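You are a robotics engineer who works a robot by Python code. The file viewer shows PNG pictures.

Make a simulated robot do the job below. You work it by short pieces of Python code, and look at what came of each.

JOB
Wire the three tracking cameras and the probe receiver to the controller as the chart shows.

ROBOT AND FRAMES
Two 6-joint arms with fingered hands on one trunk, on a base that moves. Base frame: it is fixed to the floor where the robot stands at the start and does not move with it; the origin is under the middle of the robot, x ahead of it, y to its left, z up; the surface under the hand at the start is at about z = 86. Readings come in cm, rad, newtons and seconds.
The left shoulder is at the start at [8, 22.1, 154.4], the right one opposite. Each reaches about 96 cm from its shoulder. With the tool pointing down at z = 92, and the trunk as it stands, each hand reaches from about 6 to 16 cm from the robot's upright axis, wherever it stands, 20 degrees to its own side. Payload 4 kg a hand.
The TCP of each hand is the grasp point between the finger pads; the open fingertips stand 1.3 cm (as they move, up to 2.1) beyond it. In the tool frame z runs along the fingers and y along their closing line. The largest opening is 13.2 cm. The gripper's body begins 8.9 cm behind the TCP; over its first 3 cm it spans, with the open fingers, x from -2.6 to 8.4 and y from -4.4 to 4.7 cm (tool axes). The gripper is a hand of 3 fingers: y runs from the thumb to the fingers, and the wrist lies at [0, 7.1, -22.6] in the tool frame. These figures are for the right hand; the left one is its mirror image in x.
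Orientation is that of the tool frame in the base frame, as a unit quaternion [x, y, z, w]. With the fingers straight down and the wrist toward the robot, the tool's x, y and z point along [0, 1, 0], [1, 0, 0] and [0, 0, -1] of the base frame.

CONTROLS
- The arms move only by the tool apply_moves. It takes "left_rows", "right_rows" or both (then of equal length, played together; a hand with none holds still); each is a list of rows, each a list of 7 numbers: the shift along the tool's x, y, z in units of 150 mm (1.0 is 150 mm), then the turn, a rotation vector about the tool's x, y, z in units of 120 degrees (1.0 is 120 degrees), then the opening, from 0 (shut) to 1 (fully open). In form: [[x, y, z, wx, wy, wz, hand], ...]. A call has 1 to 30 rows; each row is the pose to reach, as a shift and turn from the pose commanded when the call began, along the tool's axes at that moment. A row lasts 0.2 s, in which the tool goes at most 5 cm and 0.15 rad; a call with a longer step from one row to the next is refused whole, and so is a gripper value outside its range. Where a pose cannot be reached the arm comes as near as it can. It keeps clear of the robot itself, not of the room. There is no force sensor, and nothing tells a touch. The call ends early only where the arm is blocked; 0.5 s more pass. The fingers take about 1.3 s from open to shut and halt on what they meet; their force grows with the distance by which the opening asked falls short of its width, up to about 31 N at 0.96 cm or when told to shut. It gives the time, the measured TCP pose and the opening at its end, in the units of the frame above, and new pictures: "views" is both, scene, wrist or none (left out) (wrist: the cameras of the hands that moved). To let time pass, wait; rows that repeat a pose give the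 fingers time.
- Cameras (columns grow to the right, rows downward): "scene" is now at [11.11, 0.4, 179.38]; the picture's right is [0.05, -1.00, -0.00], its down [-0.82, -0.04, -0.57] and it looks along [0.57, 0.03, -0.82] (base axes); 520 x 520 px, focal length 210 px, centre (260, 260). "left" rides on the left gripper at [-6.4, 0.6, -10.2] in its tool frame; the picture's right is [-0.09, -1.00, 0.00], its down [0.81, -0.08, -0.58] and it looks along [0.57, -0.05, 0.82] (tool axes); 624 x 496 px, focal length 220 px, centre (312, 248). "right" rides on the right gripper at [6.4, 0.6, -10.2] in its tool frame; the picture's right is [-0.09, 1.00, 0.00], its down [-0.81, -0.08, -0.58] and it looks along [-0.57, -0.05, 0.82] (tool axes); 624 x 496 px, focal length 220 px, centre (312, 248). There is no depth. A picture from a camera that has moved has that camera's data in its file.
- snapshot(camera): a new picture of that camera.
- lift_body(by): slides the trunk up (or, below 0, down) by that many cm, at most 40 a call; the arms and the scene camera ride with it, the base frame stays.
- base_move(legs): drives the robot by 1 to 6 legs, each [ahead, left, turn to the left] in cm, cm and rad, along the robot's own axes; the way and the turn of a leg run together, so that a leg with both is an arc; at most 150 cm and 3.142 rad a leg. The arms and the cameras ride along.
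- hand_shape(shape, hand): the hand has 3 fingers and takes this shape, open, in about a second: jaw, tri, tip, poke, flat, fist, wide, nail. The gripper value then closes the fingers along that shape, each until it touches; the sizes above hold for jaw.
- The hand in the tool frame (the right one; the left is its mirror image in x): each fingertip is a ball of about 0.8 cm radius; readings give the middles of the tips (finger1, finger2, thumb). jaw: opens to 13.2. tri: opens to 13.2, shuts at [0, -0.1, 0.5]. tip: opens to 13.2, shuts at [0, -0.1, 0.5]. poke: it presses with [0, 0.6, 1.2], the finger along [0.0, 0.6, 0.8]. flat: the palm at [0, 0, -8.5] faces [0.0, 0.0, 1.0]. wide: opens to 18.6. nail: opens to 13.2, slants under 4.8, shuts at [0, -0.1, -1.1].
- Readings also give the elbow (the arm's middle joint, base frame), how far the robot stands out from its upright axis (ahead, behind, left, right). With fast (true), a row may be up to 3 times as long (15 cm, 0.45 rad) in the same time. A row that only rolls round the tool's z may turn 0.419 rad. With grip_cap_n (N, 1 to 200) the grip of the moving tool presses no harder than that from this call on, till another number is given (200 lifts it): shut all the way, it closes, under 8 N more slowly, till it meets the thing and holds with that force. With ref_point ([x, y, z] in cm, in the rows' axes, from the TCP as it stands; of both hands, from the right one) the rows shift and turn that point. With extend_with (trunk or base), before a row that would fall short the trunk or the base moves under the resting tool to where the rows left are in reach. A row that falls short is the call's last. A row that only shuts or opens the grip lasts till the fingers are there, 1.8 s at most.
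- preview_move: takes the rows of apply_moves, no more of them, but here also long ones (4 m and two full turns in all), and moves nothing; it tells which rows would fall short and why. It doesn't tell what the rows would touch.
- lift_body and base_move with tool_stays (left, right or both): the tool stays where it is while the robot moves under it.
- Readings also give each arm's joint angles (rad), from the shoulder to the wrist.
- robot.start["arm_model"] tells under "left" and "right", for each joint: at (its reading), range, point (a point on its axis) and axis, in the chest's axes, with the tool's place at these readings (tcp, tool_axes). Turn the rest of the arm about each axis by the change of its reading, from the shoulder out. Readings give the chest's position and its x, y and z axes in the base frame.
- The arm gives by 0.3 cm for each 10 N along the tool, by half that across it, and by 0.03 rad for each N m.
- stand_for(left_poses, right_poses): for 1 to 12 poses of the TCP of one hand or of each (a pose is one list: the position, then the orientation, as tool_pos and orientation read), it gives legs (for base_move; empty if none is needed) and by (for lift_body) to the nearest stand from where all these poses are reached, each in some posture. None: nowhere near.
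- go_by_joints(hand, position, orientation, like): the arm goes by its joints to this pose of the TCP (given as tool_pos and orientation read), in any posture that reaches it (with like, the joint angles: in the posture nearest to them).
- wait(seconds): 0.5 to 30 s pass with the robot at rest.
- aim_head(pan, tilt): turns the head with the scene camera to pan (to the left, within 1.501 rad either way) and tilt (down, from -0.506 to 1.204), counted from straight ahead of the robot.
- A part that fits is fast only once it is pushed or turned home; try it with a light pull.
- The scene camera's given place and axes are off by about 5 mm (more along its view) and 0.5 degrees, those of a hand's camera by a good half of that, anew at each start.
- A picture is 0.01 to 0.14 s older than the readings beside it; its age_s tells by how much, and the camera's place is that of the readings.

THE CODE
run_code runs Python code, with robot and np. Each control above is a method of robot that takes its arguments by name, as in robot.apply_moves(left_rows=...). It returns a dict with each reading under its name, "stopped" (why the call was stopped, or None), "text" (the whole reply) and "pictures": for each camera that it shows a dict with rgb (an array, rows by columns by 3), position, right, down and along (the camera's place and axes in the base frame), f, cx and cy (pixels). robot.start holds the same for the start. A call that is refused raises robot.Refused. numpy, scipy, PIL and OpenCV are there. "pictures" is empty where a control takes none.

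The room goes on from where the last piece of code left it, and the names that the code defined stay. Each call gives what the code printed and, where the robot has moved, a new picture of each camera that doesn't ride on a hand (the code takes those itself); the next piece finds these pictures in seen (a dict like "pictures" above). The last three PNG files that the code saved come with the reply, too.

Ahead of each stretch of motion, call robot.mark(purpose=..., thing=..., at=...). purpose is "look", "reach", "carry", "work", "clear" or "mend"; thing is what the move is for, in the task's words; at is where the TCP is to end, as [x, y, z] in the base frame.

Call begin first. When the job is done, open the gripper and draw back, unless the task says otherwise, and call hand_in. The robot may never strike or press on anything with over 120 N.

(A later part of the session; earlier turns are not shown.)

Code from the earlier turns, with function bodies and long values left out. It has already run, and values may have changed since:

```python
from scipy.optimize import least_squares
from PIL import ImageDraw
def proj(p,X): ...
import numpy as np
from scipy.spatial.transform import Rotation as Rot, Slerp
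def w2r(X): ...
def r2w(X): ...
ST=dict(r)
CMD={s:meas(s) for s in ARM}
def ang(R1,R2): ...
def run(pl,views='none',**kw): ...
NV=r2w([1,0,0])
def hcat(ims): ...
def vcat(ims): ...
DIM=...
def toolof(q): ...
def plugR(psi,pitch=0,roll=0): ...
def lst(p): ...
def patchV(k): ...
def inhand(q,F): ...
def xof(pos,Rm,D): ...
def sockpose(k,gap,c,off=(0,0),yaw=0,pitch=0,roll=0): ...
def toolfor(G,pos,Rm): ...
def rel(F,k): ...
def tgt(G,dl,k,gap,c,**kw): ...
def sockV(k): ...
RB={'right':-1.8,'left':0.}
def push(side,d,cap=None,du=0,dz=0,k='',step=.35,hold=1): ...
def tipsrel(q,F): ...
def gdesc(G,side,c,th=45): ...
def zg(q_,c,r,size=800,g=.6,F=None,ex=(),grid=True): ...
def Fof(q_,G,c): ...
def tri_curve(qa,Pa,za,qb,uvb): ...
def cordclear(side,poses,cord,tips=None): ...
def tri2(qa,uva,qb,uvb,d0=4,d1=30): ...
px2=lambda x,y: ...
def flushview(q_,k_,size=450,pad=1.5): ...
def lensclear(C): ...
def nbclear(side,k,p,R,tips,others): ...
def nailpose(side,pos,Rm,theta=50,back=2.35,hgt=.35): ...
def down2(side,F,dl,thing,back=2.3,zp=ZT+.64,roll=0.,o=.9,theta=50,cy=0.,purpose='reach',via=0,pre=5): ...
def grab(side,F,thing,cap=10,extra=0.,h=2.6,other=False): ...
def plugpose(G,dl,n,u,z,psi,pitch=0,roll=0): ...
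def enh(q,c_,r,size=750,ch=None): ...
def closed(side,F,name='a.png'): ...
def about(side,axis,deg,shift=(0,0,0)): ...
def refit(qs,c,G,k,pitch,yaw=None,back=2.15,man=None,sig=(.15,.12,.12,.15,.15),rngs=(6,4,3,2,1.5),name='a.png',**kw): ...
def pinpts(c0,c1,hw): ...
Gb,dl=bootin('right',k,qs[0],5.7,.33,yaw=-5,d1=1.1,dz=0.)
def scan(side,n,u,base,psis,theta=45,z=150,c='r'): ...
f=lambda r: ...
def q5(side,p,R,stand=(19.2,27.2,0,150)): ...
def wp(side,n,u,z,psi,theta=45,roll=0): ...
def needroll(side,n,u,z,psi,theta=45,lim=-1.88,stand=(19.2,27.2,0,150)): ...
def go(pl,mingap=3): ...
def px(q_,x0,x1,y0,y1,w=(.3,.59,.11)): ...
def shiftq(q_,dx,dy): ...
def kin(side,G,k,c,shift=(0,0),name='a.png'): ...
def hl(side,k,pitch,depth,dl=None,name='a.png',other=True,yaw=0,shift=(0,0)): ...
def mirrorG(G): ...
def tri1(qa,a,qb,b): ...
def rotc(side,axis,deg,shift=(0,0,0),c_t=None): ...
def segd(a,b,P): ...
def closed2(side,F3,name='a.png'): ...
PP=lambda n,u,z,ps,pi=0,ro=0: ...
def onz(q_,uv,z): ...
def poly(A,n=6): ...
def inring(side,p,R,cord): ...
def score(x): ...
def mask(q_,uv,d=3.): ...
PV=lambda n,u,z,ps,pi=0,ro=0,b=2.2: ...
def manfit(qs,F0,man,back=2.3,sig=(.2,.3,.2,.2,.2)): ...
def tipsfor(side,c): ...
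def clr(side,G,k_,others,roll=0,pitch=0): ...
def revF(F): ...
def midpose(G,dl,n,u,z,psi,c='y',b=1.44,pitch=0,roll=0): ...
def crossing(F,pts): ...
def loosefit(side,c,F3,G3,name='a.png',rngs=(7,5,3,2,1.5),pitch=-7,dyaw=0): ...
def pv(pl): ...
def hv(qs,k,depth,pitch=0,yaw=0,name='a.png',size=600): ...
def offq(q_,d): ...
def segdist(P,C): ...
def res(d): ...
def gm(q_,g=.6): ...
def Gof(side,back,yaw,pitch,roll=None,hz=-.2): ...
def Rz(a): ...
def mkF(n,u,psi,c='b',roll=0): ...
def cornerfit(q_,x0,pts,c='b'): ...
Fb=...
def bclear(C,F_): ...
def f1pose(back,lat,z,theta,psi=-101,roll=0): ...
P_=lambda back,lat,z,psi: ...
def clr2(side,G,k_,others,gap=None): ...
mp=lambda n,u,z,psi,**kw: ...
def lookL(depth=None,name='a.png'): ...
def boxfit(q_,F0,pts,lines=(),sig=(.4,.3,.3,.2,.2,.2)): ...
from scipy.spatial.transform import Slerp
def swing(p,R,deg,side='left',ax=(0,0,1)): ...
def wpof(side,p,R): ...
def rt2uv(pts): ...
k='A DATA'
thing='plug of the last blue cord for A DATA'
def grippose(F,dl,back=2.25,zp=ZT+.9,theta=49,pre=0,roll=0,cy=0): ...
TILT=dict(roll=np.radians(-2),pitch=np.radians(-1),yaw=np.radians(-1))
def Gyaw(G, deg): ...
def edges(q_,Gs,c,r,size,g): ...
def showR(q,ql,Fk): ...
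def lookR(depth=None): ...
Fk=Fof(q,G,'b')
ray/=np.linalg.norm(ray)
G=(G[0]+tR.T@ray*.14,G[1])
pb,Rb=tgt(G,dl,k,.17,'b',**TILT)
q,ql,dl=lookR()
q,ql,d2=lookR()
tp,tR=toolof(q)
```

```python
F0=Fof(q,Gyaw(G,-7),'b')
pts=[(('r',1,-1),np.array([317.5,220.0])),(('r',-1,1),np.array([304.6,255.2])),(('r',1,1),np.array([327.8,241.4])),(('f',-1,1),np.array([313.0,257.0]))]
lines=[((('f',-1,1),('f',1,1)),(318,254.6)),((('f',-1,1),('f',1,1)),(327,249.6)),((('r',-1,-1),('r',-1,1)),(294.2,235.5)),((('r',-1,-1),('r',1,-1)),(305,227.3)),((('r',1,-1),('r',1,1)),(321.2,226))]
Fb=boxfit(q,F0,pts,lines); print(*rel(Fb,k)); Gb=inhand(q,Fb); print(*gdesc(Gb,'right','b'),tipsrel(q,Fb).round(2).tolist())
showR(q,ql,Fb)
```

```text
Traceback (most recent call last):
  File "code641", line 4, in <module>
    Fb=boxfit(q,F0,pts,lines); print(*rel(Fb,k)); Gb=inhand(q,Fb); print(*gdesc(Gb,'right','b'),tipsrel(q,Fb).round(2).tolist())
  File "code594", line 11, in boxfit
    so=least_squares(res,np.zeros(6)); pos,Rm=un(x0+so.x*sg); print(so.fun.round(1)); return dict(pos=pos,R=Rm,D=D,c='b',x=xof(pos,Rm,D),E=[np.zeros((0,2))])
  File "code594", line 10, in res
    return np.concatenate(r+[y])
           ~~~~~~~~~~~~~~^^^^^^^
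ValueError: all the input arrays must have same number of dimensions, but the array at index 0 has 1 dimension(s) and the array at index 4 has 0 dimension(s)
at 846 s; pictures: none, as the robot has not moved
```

```python
def boxfit(q_,F0,pts,lines=(),sig=(.4,.3,.3,.2,.2,.2),ec=.03,el=.02):
    D=DIM['b']; cn=lambda a,s,t,e=ec:[-D['L']+e if a=='r' else -e,(D['w']/2-e)*s,(D['h']/2-e)*t]
    def un(x): Rm=plugR(*x[3:6]); return r2w(x[:3])+Rm[:,0]*D['L']/2,Rm
    x0=np.array(F0['x'][:6],float); sg=np.array(sig)
    def res(y):
        pos,Rm=un(x0+y*sg); r=[(proj(q_,np.array([cn(*c_)])@Rm.T+pos)[0]-uv)/.4 for c_,uv in pts]
        for (c1,c2),P2 in lines:
            a,b=proj(q_,np.array([cn(*c1,e=el),cn(*c2,e=el)])@Rm.T+pos); n_=np.array([-(b-a)[1],(b-a)[0]]); r.append(np.atleast_1d((np.array(P2)-a)@n_/np.linalg.norm(n_)/.3))
        return np.concatenate(r+[y])
    so=least_squares(res,np.zeros(6)); pos,Rm=un(x0+so.x*sg); print(so.fun.round(1)); return dict(pos=pos,R=Rm,D=D,c='b',x=xof(pos,Rm,D),E=[np.zeros((0,2))])
Fb=boxfit(q,F0,pts,lines); print(*rel(Fb,k)); Gb=inhand(q,Fb); print(*gdesc(Gb,'right','b'),tipsrel(q,Fb).round(2).tolist())
showR(q,ql,Fb)
```

```text
[ 0.3  1.2 -1.1 -1.4  2.6 -0.8  0.3 -0.1  0.2 -0.1 -0.7 -0.1 -1.  -0.1 -0.1  0.1 -0.2 -0.1 -0.2]
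tip-socket [ 0.02 -0.44  0.11] ypr [-10.2  -1.4  -4.1]
front face from pinch [ 2.13 -0.28 -0.37] yaw,pitch,roll [-11.3  -4.9  -6.9] [[-2.38, 1.38, 0.34], [-1.22, -0.92, 1.54], [-2.09, -1.34, 0.31]]
at 846 s; pictures: a.png, b.png
```

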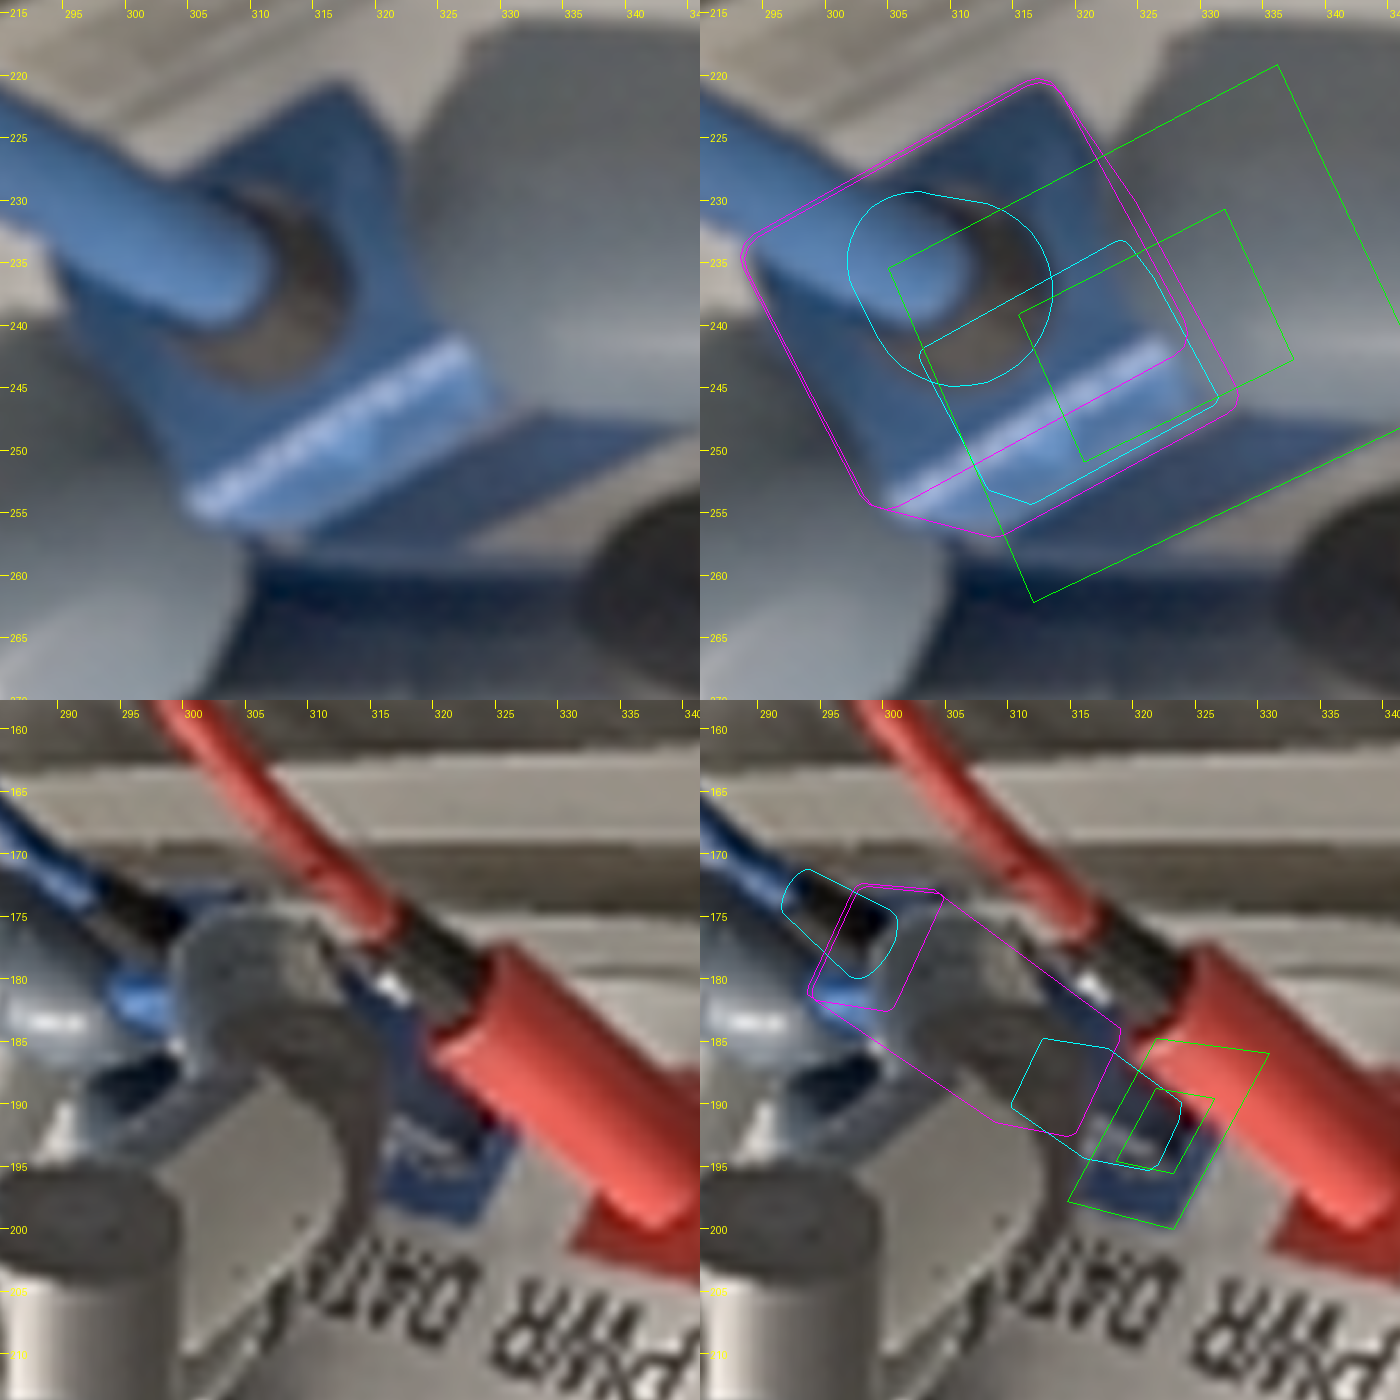

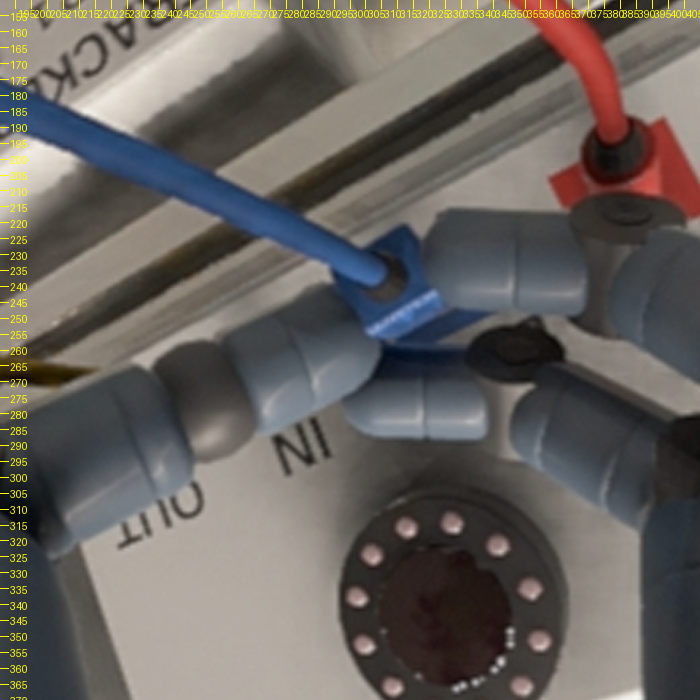

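```python
p0,R0=CMD['right']; p1=p0+r2w([-.85,.1,0])
robot.mark(purpose='mend',thing=thing,at=lst(p1))
run({'right':[((p0+p1)/2,R0,0.),(p1,R0,0.)]})
G=Gb
q,ql,dl=lookR()
hcat([zg(q,np.array([313,240]),23,900,g=.7),zg(ql,np.array([315,188]),13,900,g=.6)]).save('b.png')
```

```text
right t 847.4 rig [ 83.6   53.14 102.89] err [ 0.16  0.25 -0.07] rot [-0.39 -0.02 -0.22] open 0.24
tip-socket [-0.4  -0.56  0.01] ypr [-10.4  -1.8  -4.1] true-cmd [ 0.1   0.09 -0.02] lag [ 0.04 -0.02  0.02] [[1.19, 1.41, -1.0], [-1.11, 0.02, -1.32], [-0.01, -1.05, -1.25]]
at 847 s; pictures: scene, a.png, b.png
```

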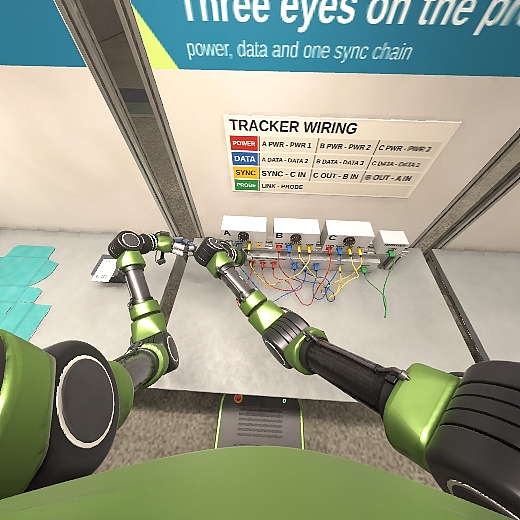

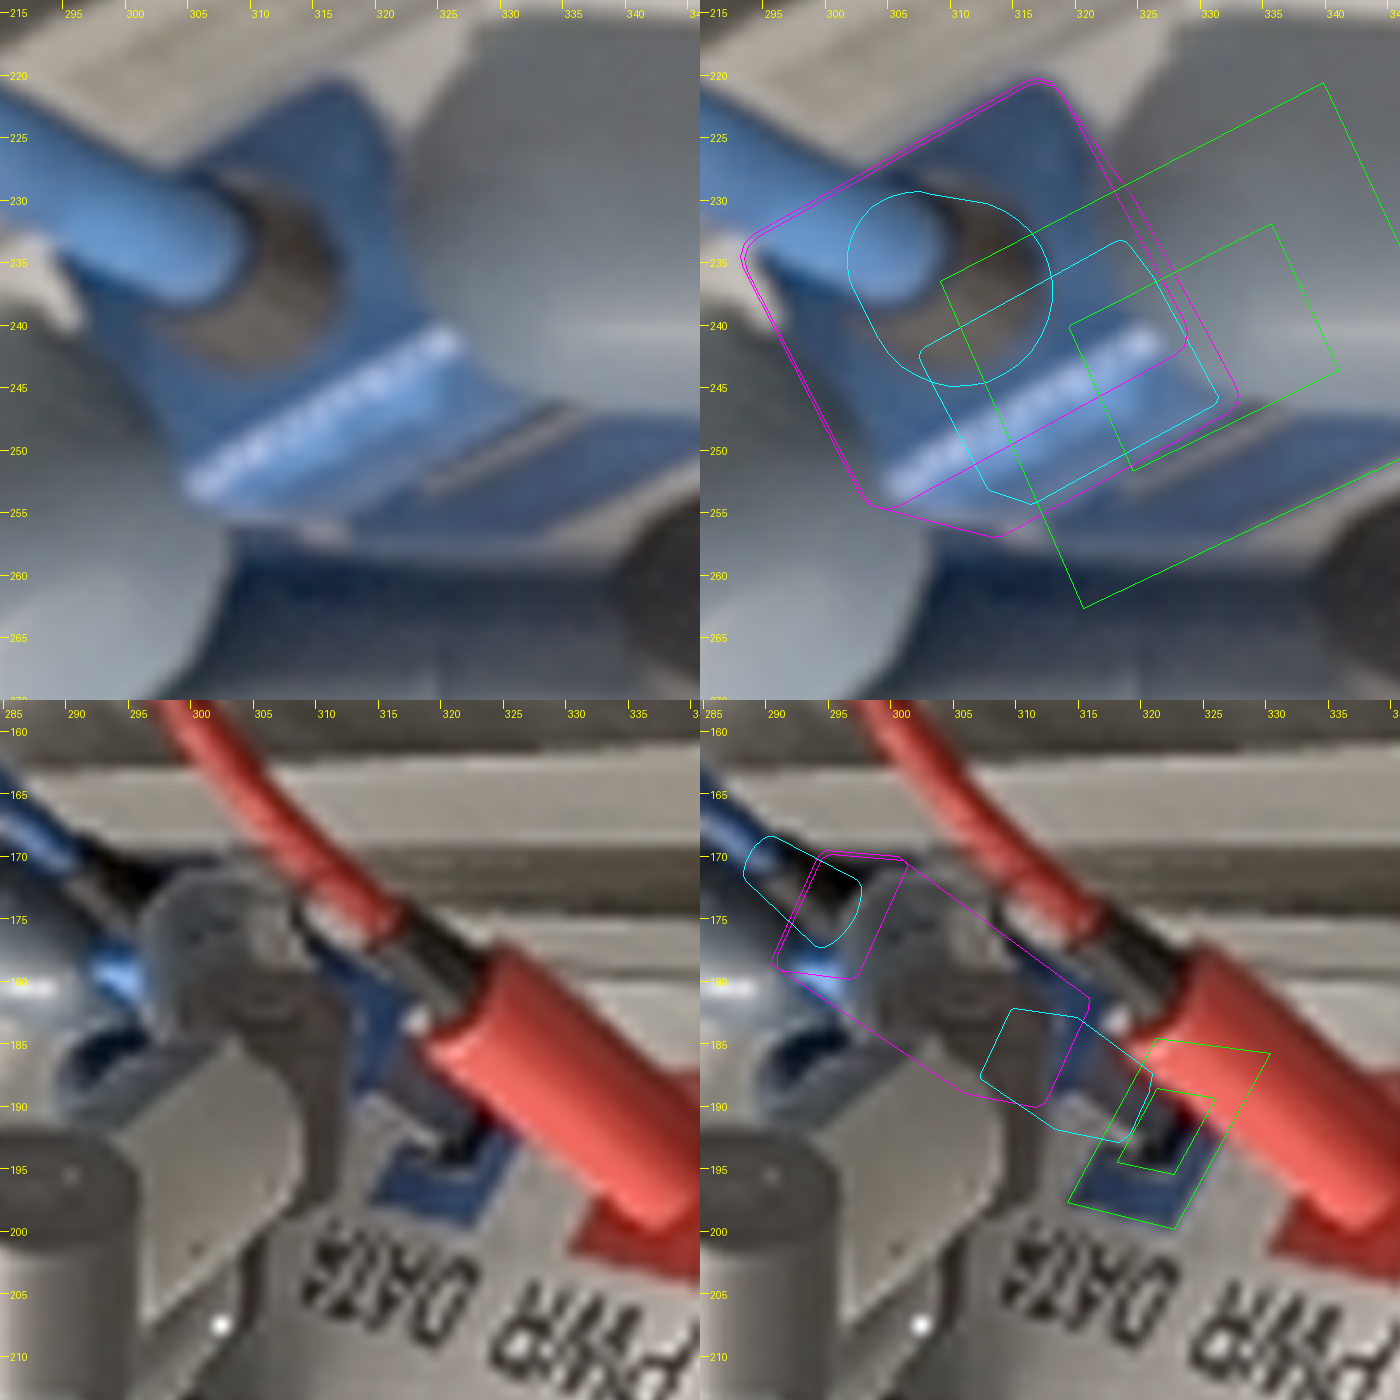

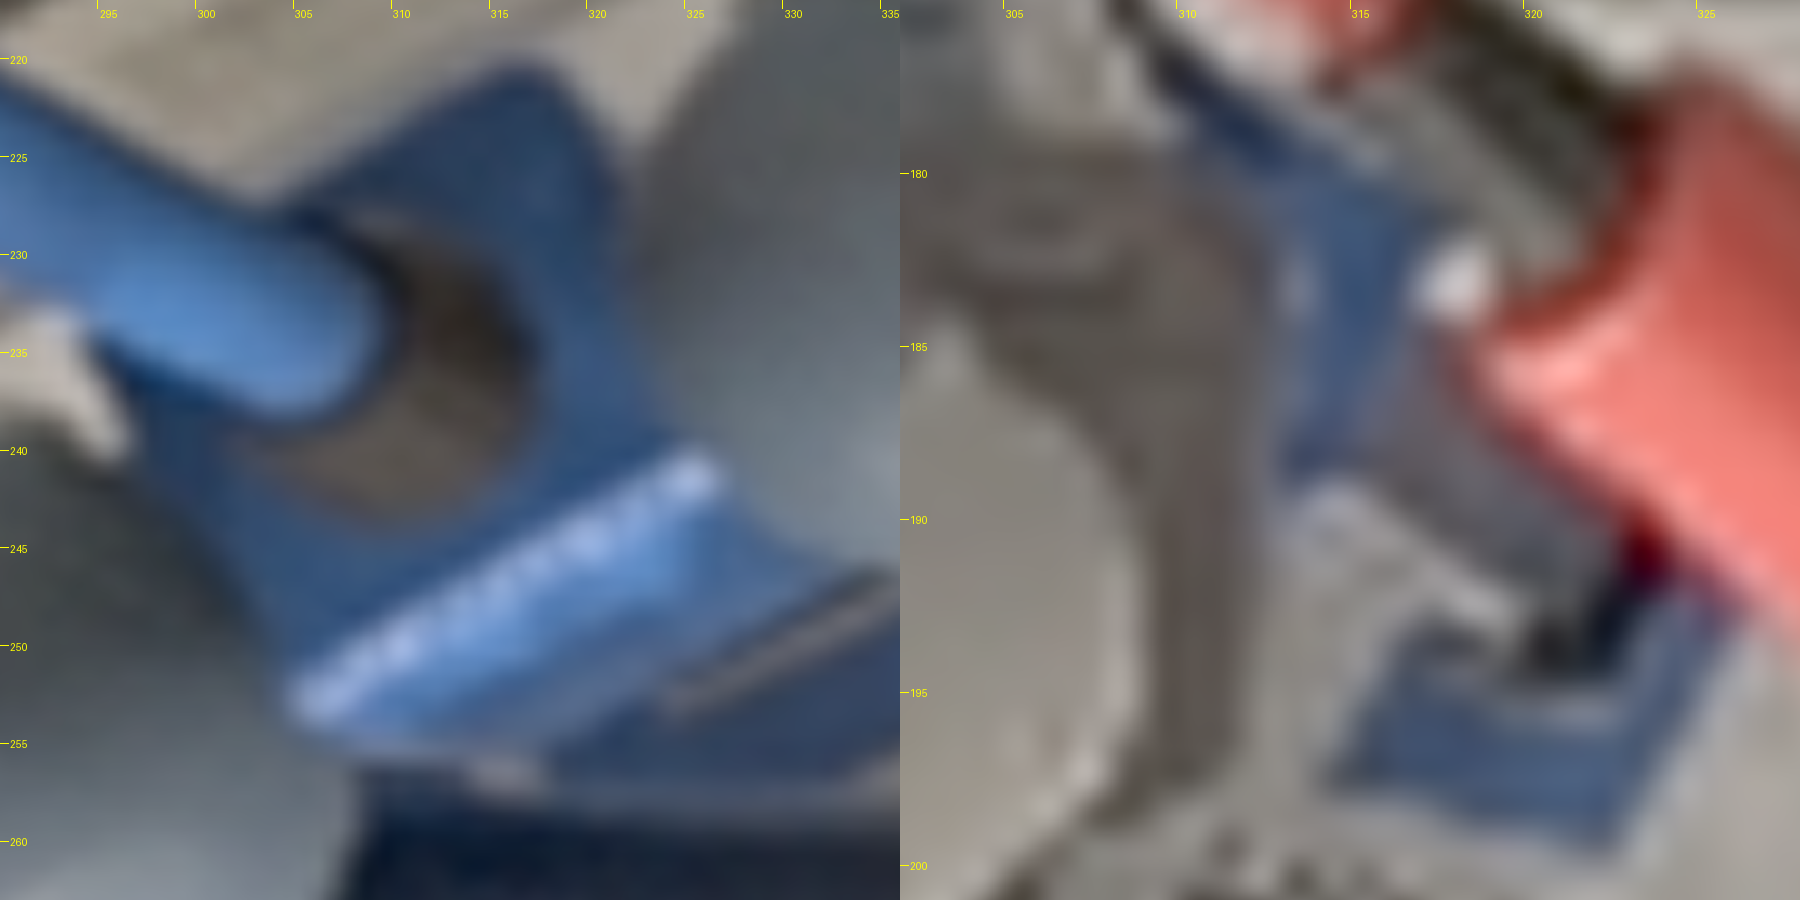

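```python
pts=[(('r',1,-1),np.array([317.0,219.9])),(('r',-1,1),np.array([304.7,254.0])),(('r',1,1),np.array([326.9,240.8]))]
lines=[((('f',-1,1),('f',1,1)),(320,254.0)),((('f',-1,1),('f',1,1)),(331,247.7)),((('r',-1,-1),('r',-1,1)),(294.9,235.3)),((('r',-1,-1),('r',1,-1)),(305,226.8)),((('r',1,-1),('r',1,1)),(320.6,225)),((('r',-1,1),('f',-1,1)),(315.5,255.4))]
Fc=boxfit(q,Fof(q,Gyaw(Gb,7),'b'),pts,lines); print(*rel(Fc,k)); Gc=inhand(q,Fc); print(*gdesc(Gc,'right','b'),tipsrel(q,Fc).round(2).tolist())
def wire(q_,Fk,c,r,size,g=.6):
    im=zg(q_,np.array(c),r,size,g=g,ex=[sockV(k),patchV(k)]); d=ImageDraw.Draw(im); s=size/2/r; D=Fk['D']
    for (x0,x1,w,h,col) in ((-D['L'],0,D['w'],D['h'],(255,0,255)),(0,D['nl'],D['nw'],D['nh'],(0,255,255))):
        V={(i,j,l):np.array([(x0,x1)[i],w/2*j,h/2*l]) for i in (0,1) for j in (-1,1) for l in (-1,1)}
        for a,b in (((0,1,1),(1,1,1)),((0,1,-1),(1,1,-1)),((1,1,1),(1,1,-1)),((0,-1,1),(1,-1,1)),((1,1,1),(1,-1,1)),((0,1,1),(0,-1,1)),((0,1,1),(0,1,-1))):
            P_=proj(q_,np.array([V[a],V[b]])@Fk['R'].T+Fk['pos']); d.line([tuple(v) for v in (P_-c)*s+size/2],fill=col)
    return im
vcat([hcat([zg(q,np.array([316,240]),24,800,g=.7),zg(q,np.array([316,240]),24,800,g=.7,F=Fc,ex=[sockV(k),patchV(k)])]),hcat([zg(ql,np.array([316,188]),13,800,g=.6),wire(ql,Fc,[316,188],13,800)])]).save('a.png')
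```

```text
[ 0.6  0.4 -1.3 -0.8  2.7 -1.   0.2 -0.6 -0.5 -0.4 -1.6  0.5  0.5 -0.3 -0.1 -0.1  0.2  0. ]
tip-socket [-0.15 -0.21  0.02] ypr [-4.6 -0.5 -3.5]
front face from pinch [ 2.36 -0.07 -0.41] yaw,pitch,roll [-5.4 -3.9 -5.9] [[-2.38, 1.39, 0.37], [-1.49, -0.88, 1.54], [-2.29, -1.39, 0.28]]
at 847 s; pictures: a.png
```

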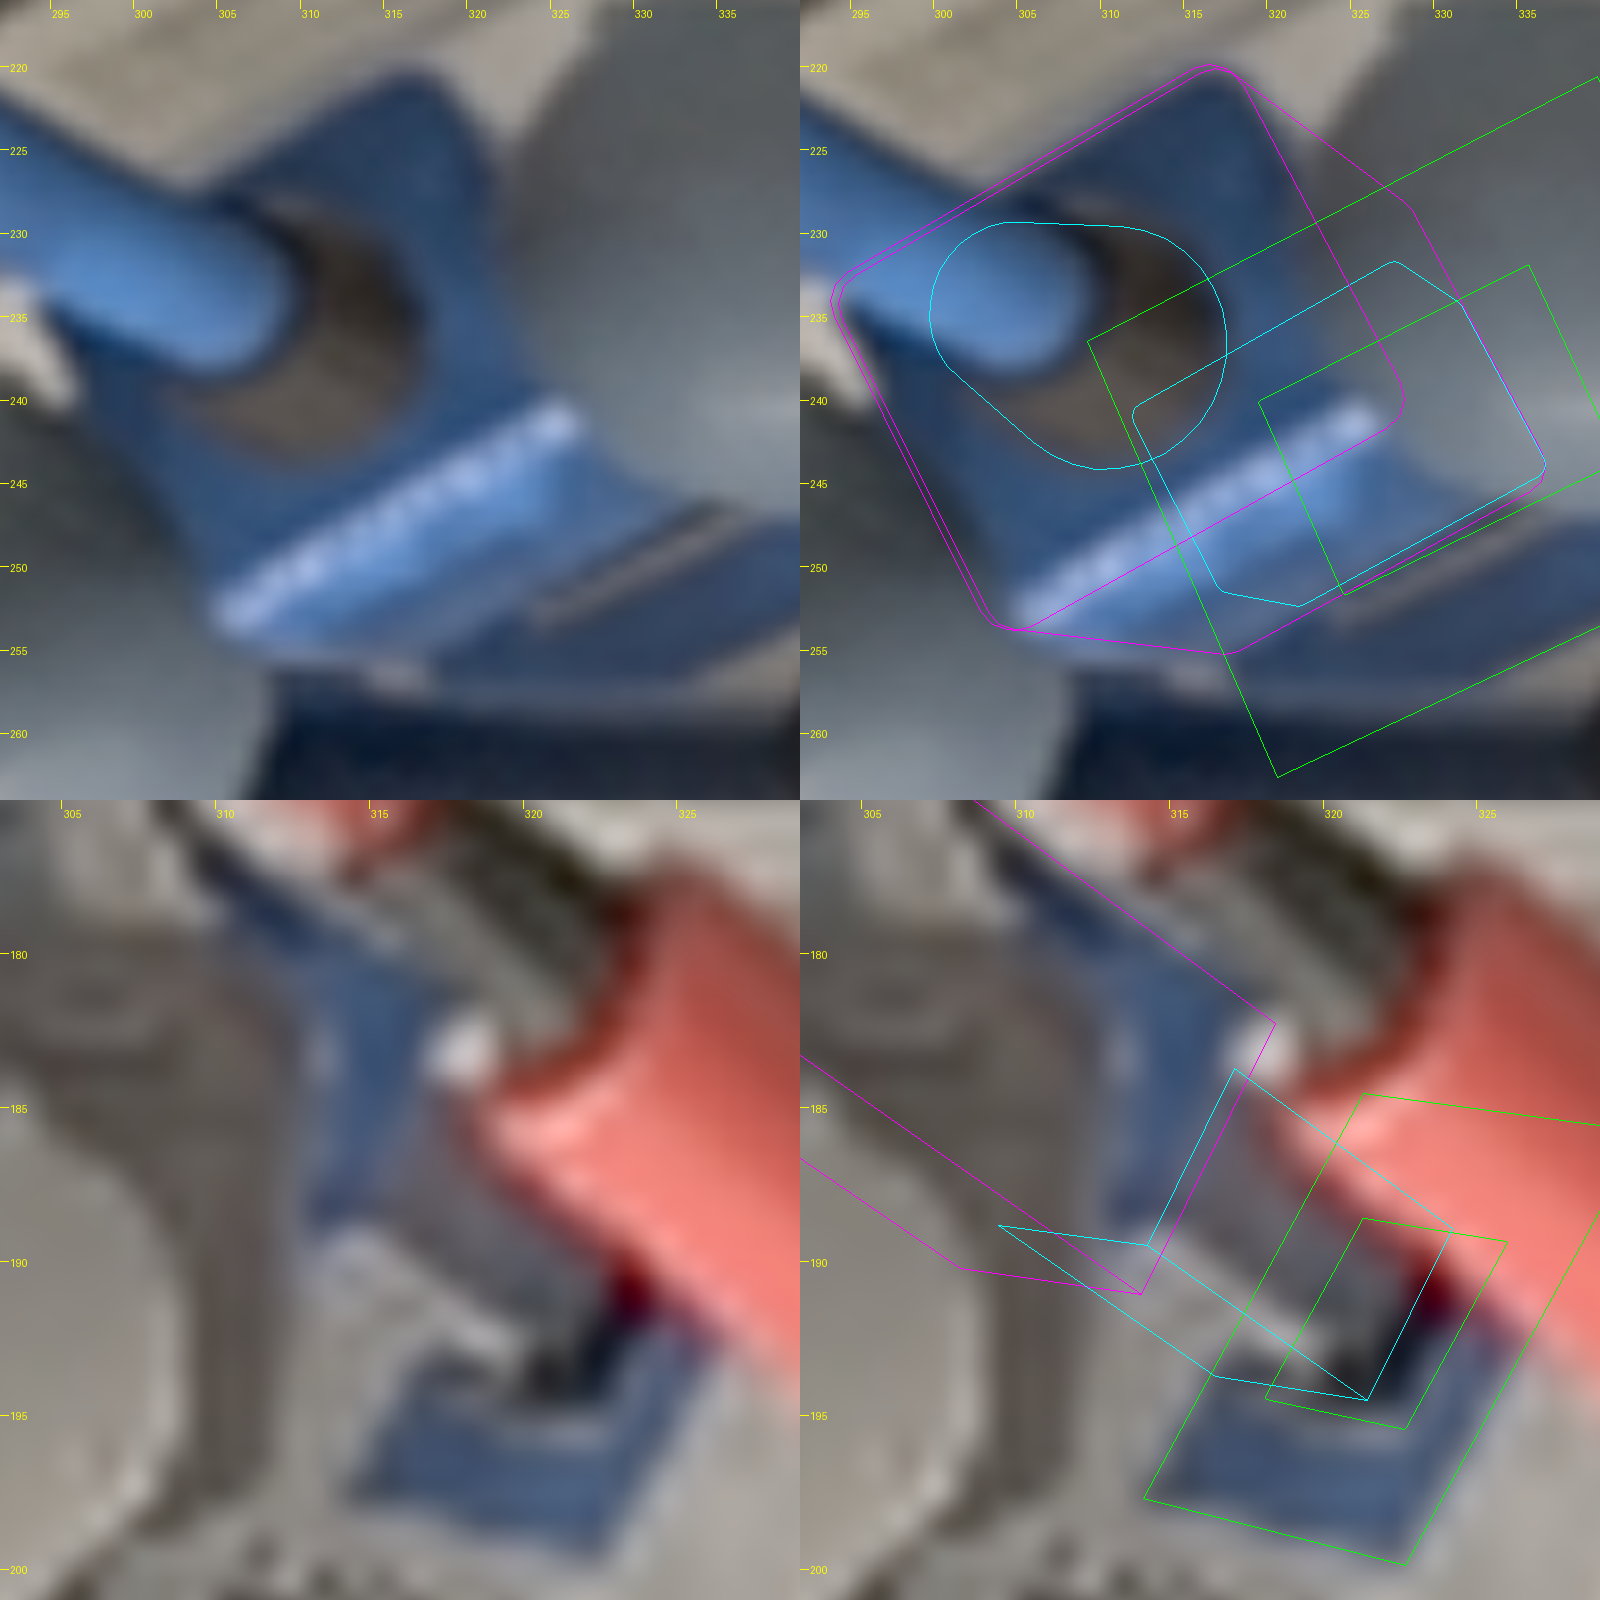

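```python
tp,tR=toolof(q); ray=Fc['pos']-Fc['R'][:,0]*2-q['position']; ray/=np.linalg.norm(ray)
G=(Gc[0]-tR.T@ray*.08,Gc[1]); print(*rel(Fof(q,G,'b'),k),RB)
TILT=dict(roll=np.radians(-.3),pitch=np.radians(-.5),yaw=np.radians(-1.5))
pb,Rb=tgt(G,dl,k,.2,'b',off=(.03,0),**TILT); print(w2r(pb-CMD['right'][0]).round(2),np.degrees(ang(Rb,CMD['right'][1])).round(1))
for gap in (0,-.5,-.8): print(gap,nbclear('right',k,*toolfor(G,*sockpose(k,gap,'b',**TILT)),np.array(ST['right_fingertips']),['A PWR','A IN']))
robot.mark(purpose='carry',thing=thing,at=lst(pb))
p0,R0=CMD['right']; sl=Slerp([0,1],Rot.from_matrix([R0,Rb]))
run({'right':[((p0+pb)/2-NV*.05,sl(.5).as_matrix(),0.),(pb,Rb,0.)]})
q,ql,dl=lookR()
hcat([zg(q,np.array([316,240]),24,800,g=.7),wire(ql,Fof(q,G,'b'),[316,188],13,800)]).save('b.png')
```

```text
tip-socket [-0.23 -0.19  0.04] ypr [-4.6 -0.5 -3.5] {'right': -1.8, 'left': -0.5}
[ 0.04  0.07 -0.06] 4.4
0 ({'A PWR': [0.55, 0.72], 'A IN': [0.62, -0.07]}, 'panel', 1.76, 'lens', 1.58)
-0.5 ({'A PWR': [0.36, 0.89], 'A IN': [0.32, -0.14]}, 'panel', 1.26, 'lens', 1.3)
-0.8 ({'A PWR': [0.3, 1.04], 'A IN': [0.12, -0.23]}, 'panel', 0.96, 'lens', 1.18)
right t 848.8 rig [ 83.63  53.05 102.94] err [0.16 0.09 0.04] rot [-0.32  0.02 -0.36] open 0.22
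tip-socket [-0.13 -0.04  0.01] ypr [-1.6 -0.5 -0.3] true-cmd [ 0.17  0.02 -0.  ] lag [ 0.07 -0.06  0.01] [[1.19, 1.41, -1.0], [-1.26, 0.14, -1.22], [-0.06, -1.09, -1.24]]
at 849 s; pictures: scene, a.png, b.png
```

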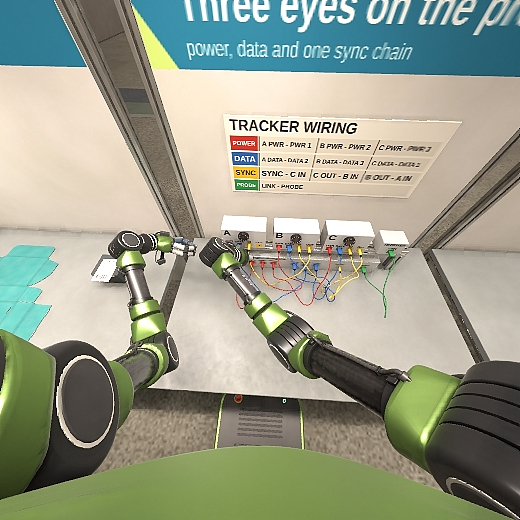

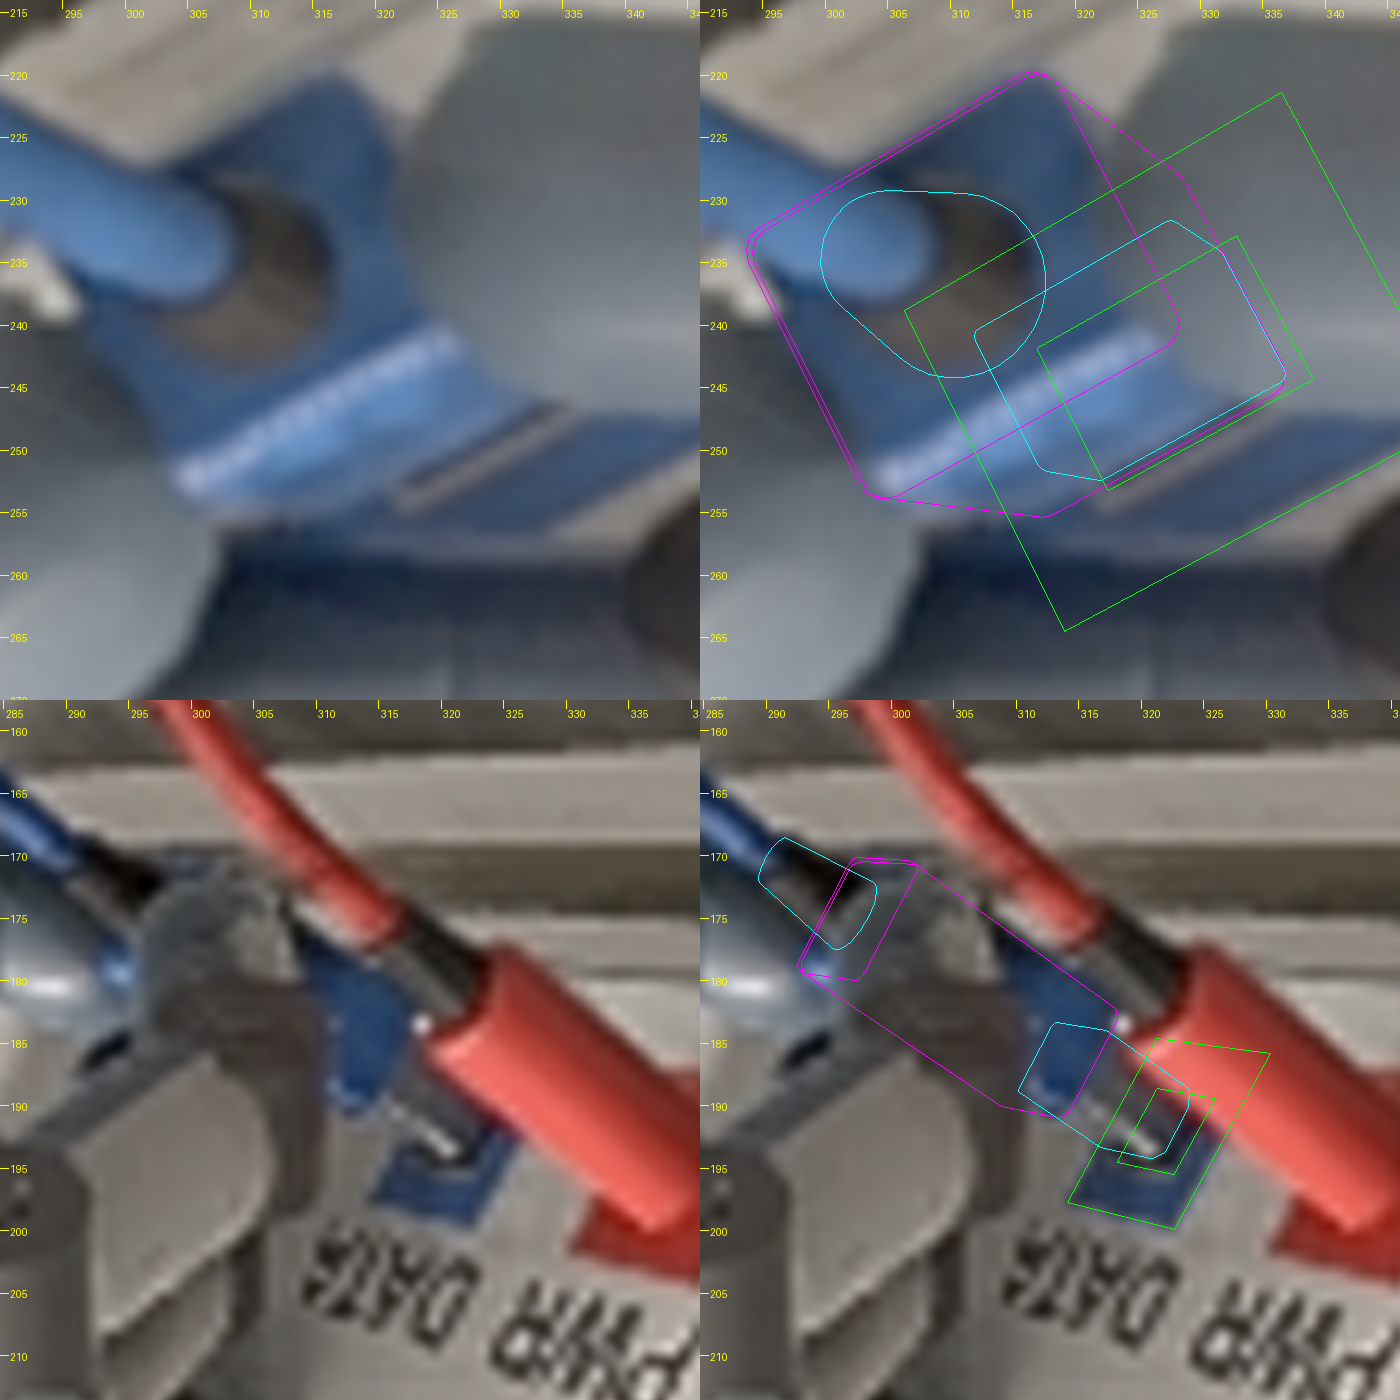

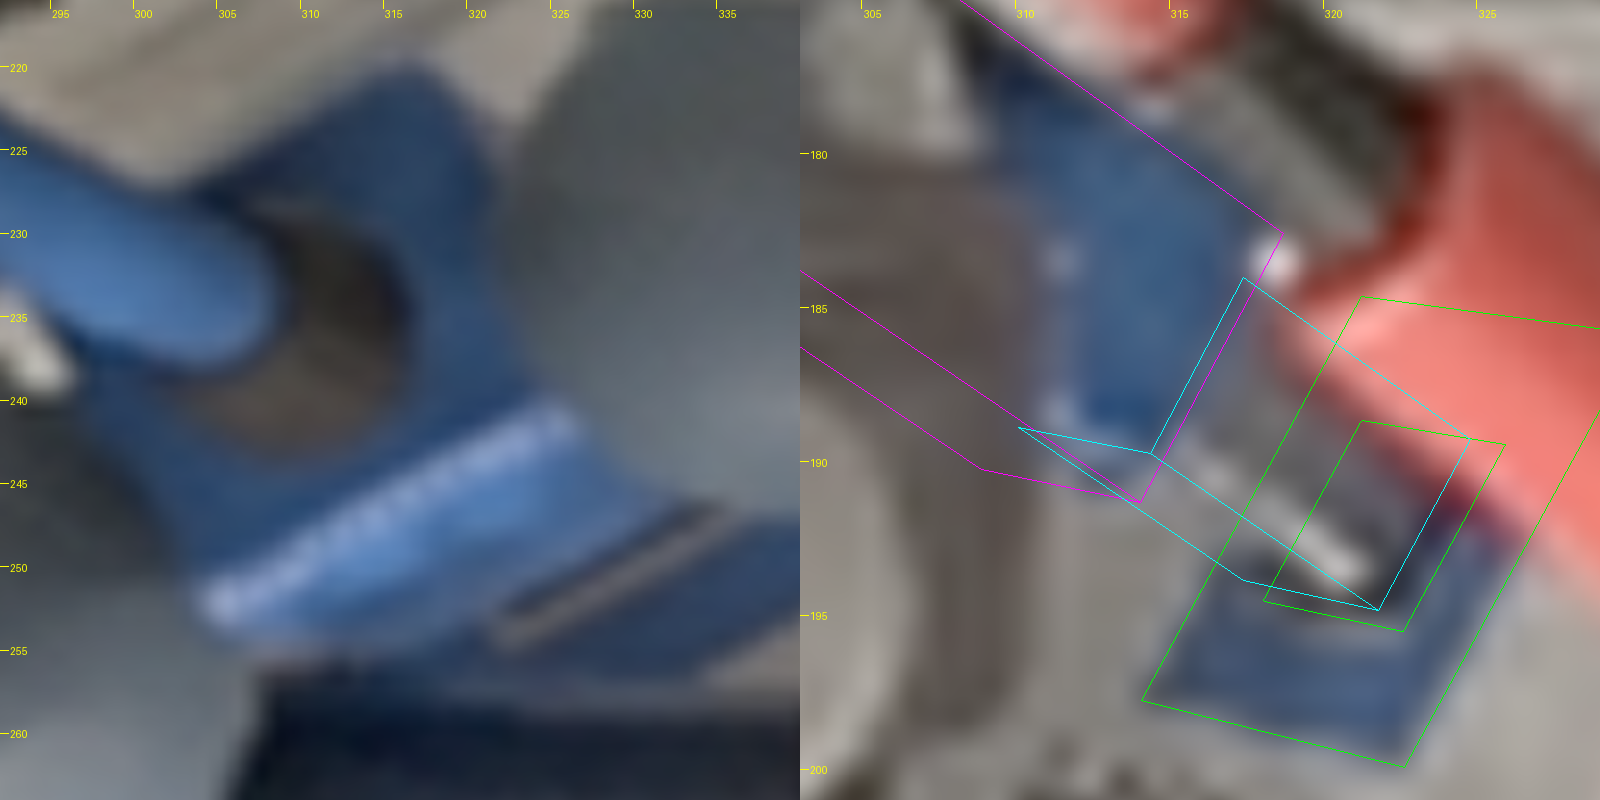

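```python
p0,R0=CMD['right']
robot.mark(purpose='work',thing='plug into A DATA: press home',at=lst(p0+r2w([.55,.11,0])))
run({'right':[(p0+r2w([a,.11,0]),R0,0.) for a in (0,.18,.36,.55,.55)]})
q,ql,d2=lookR()
```

```text
right t 850.5 rig [ 83.91  53.23 102.82] err [-0.11  0.17 -0.08] rot [-0.32  0.02 -0.36] open 0.22
tip-socket [ 0.2   0.1  -0.06] ypr [-1.6 -0.5 -0.3] true-cmd [-0.05  0.05 -0.07] lag [-0.22  0.02 -0.07] [[1.19, 1.41, -1.0], [-1.2, -0.09, -1.25], [-0.03, -0.99, -1.24]]
at 850 s; pictures: scene, a.png, b.png
```

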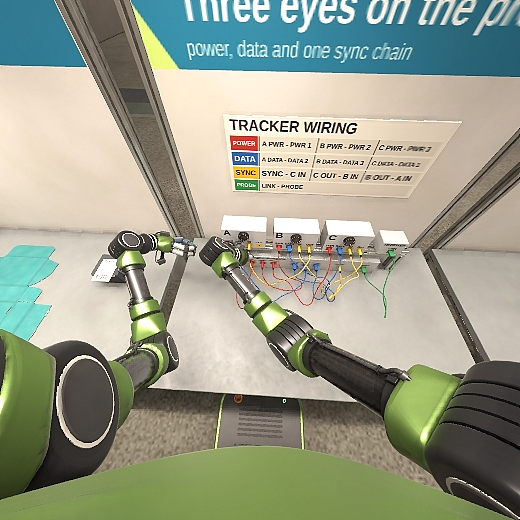

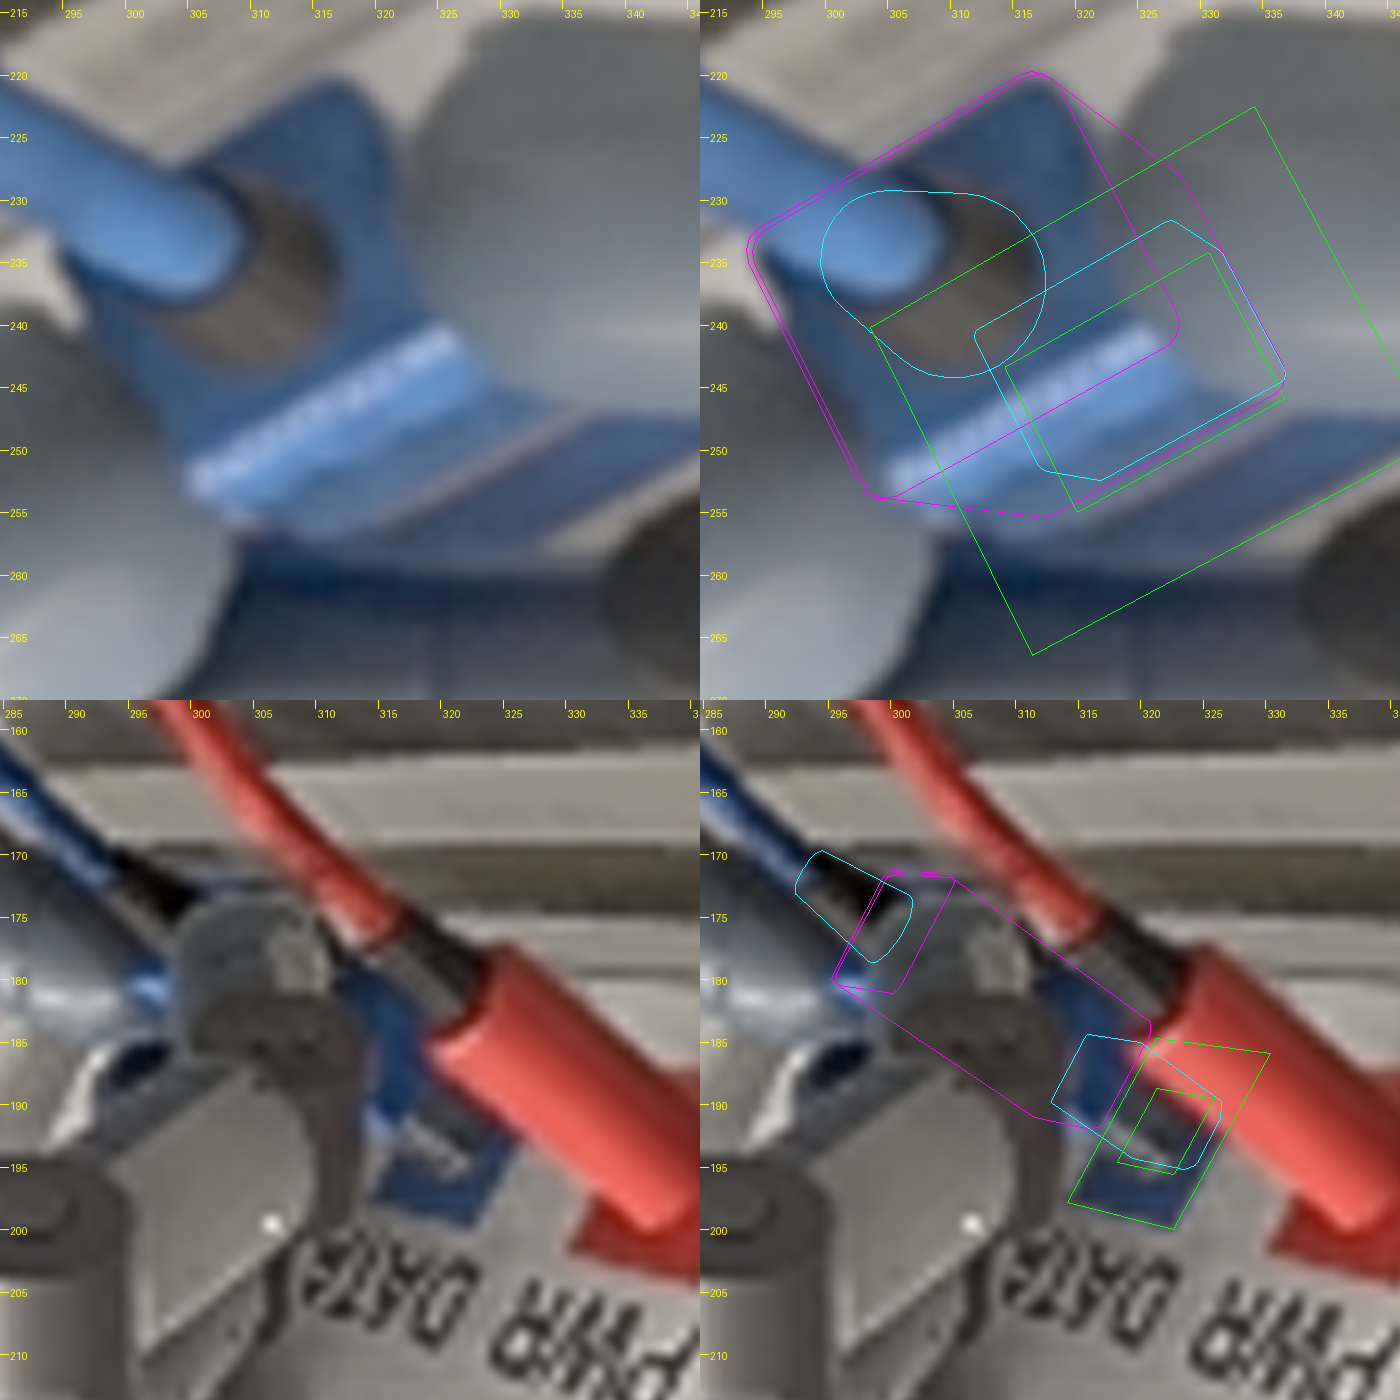

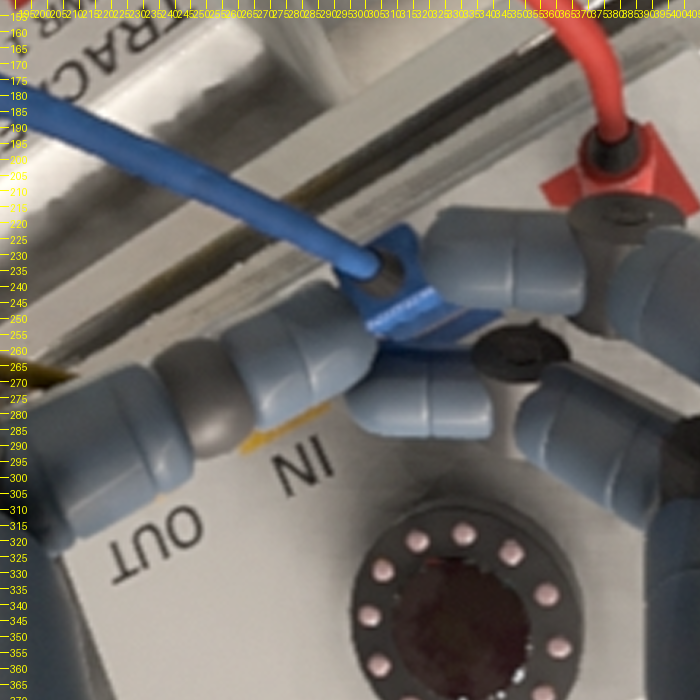

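```python
push('right',.5,du=-.06,dz=.1,k=k,step=.17)
q,ql,d2=lookR()
```

```text
right t 851.6 rig [ 84.49  53.09 102.96] err [-0.04  0.08 -0.04] rot [-0.32  0.02 -0.36] open 0.22
tip-socket [0.61 0.07 0.11] ypr [-1.4 -0.6 -0.3] true-cmd [-0.14  0.08 -0.01] lag [-0.31  0.06 -0.  ] [[1.19, 1.41, -1.0], [-1.2, -0.09, -1.25], [-0.03, -0.99, -1.24]]
at 852 s; pictures: scene, a.png, b.png
```

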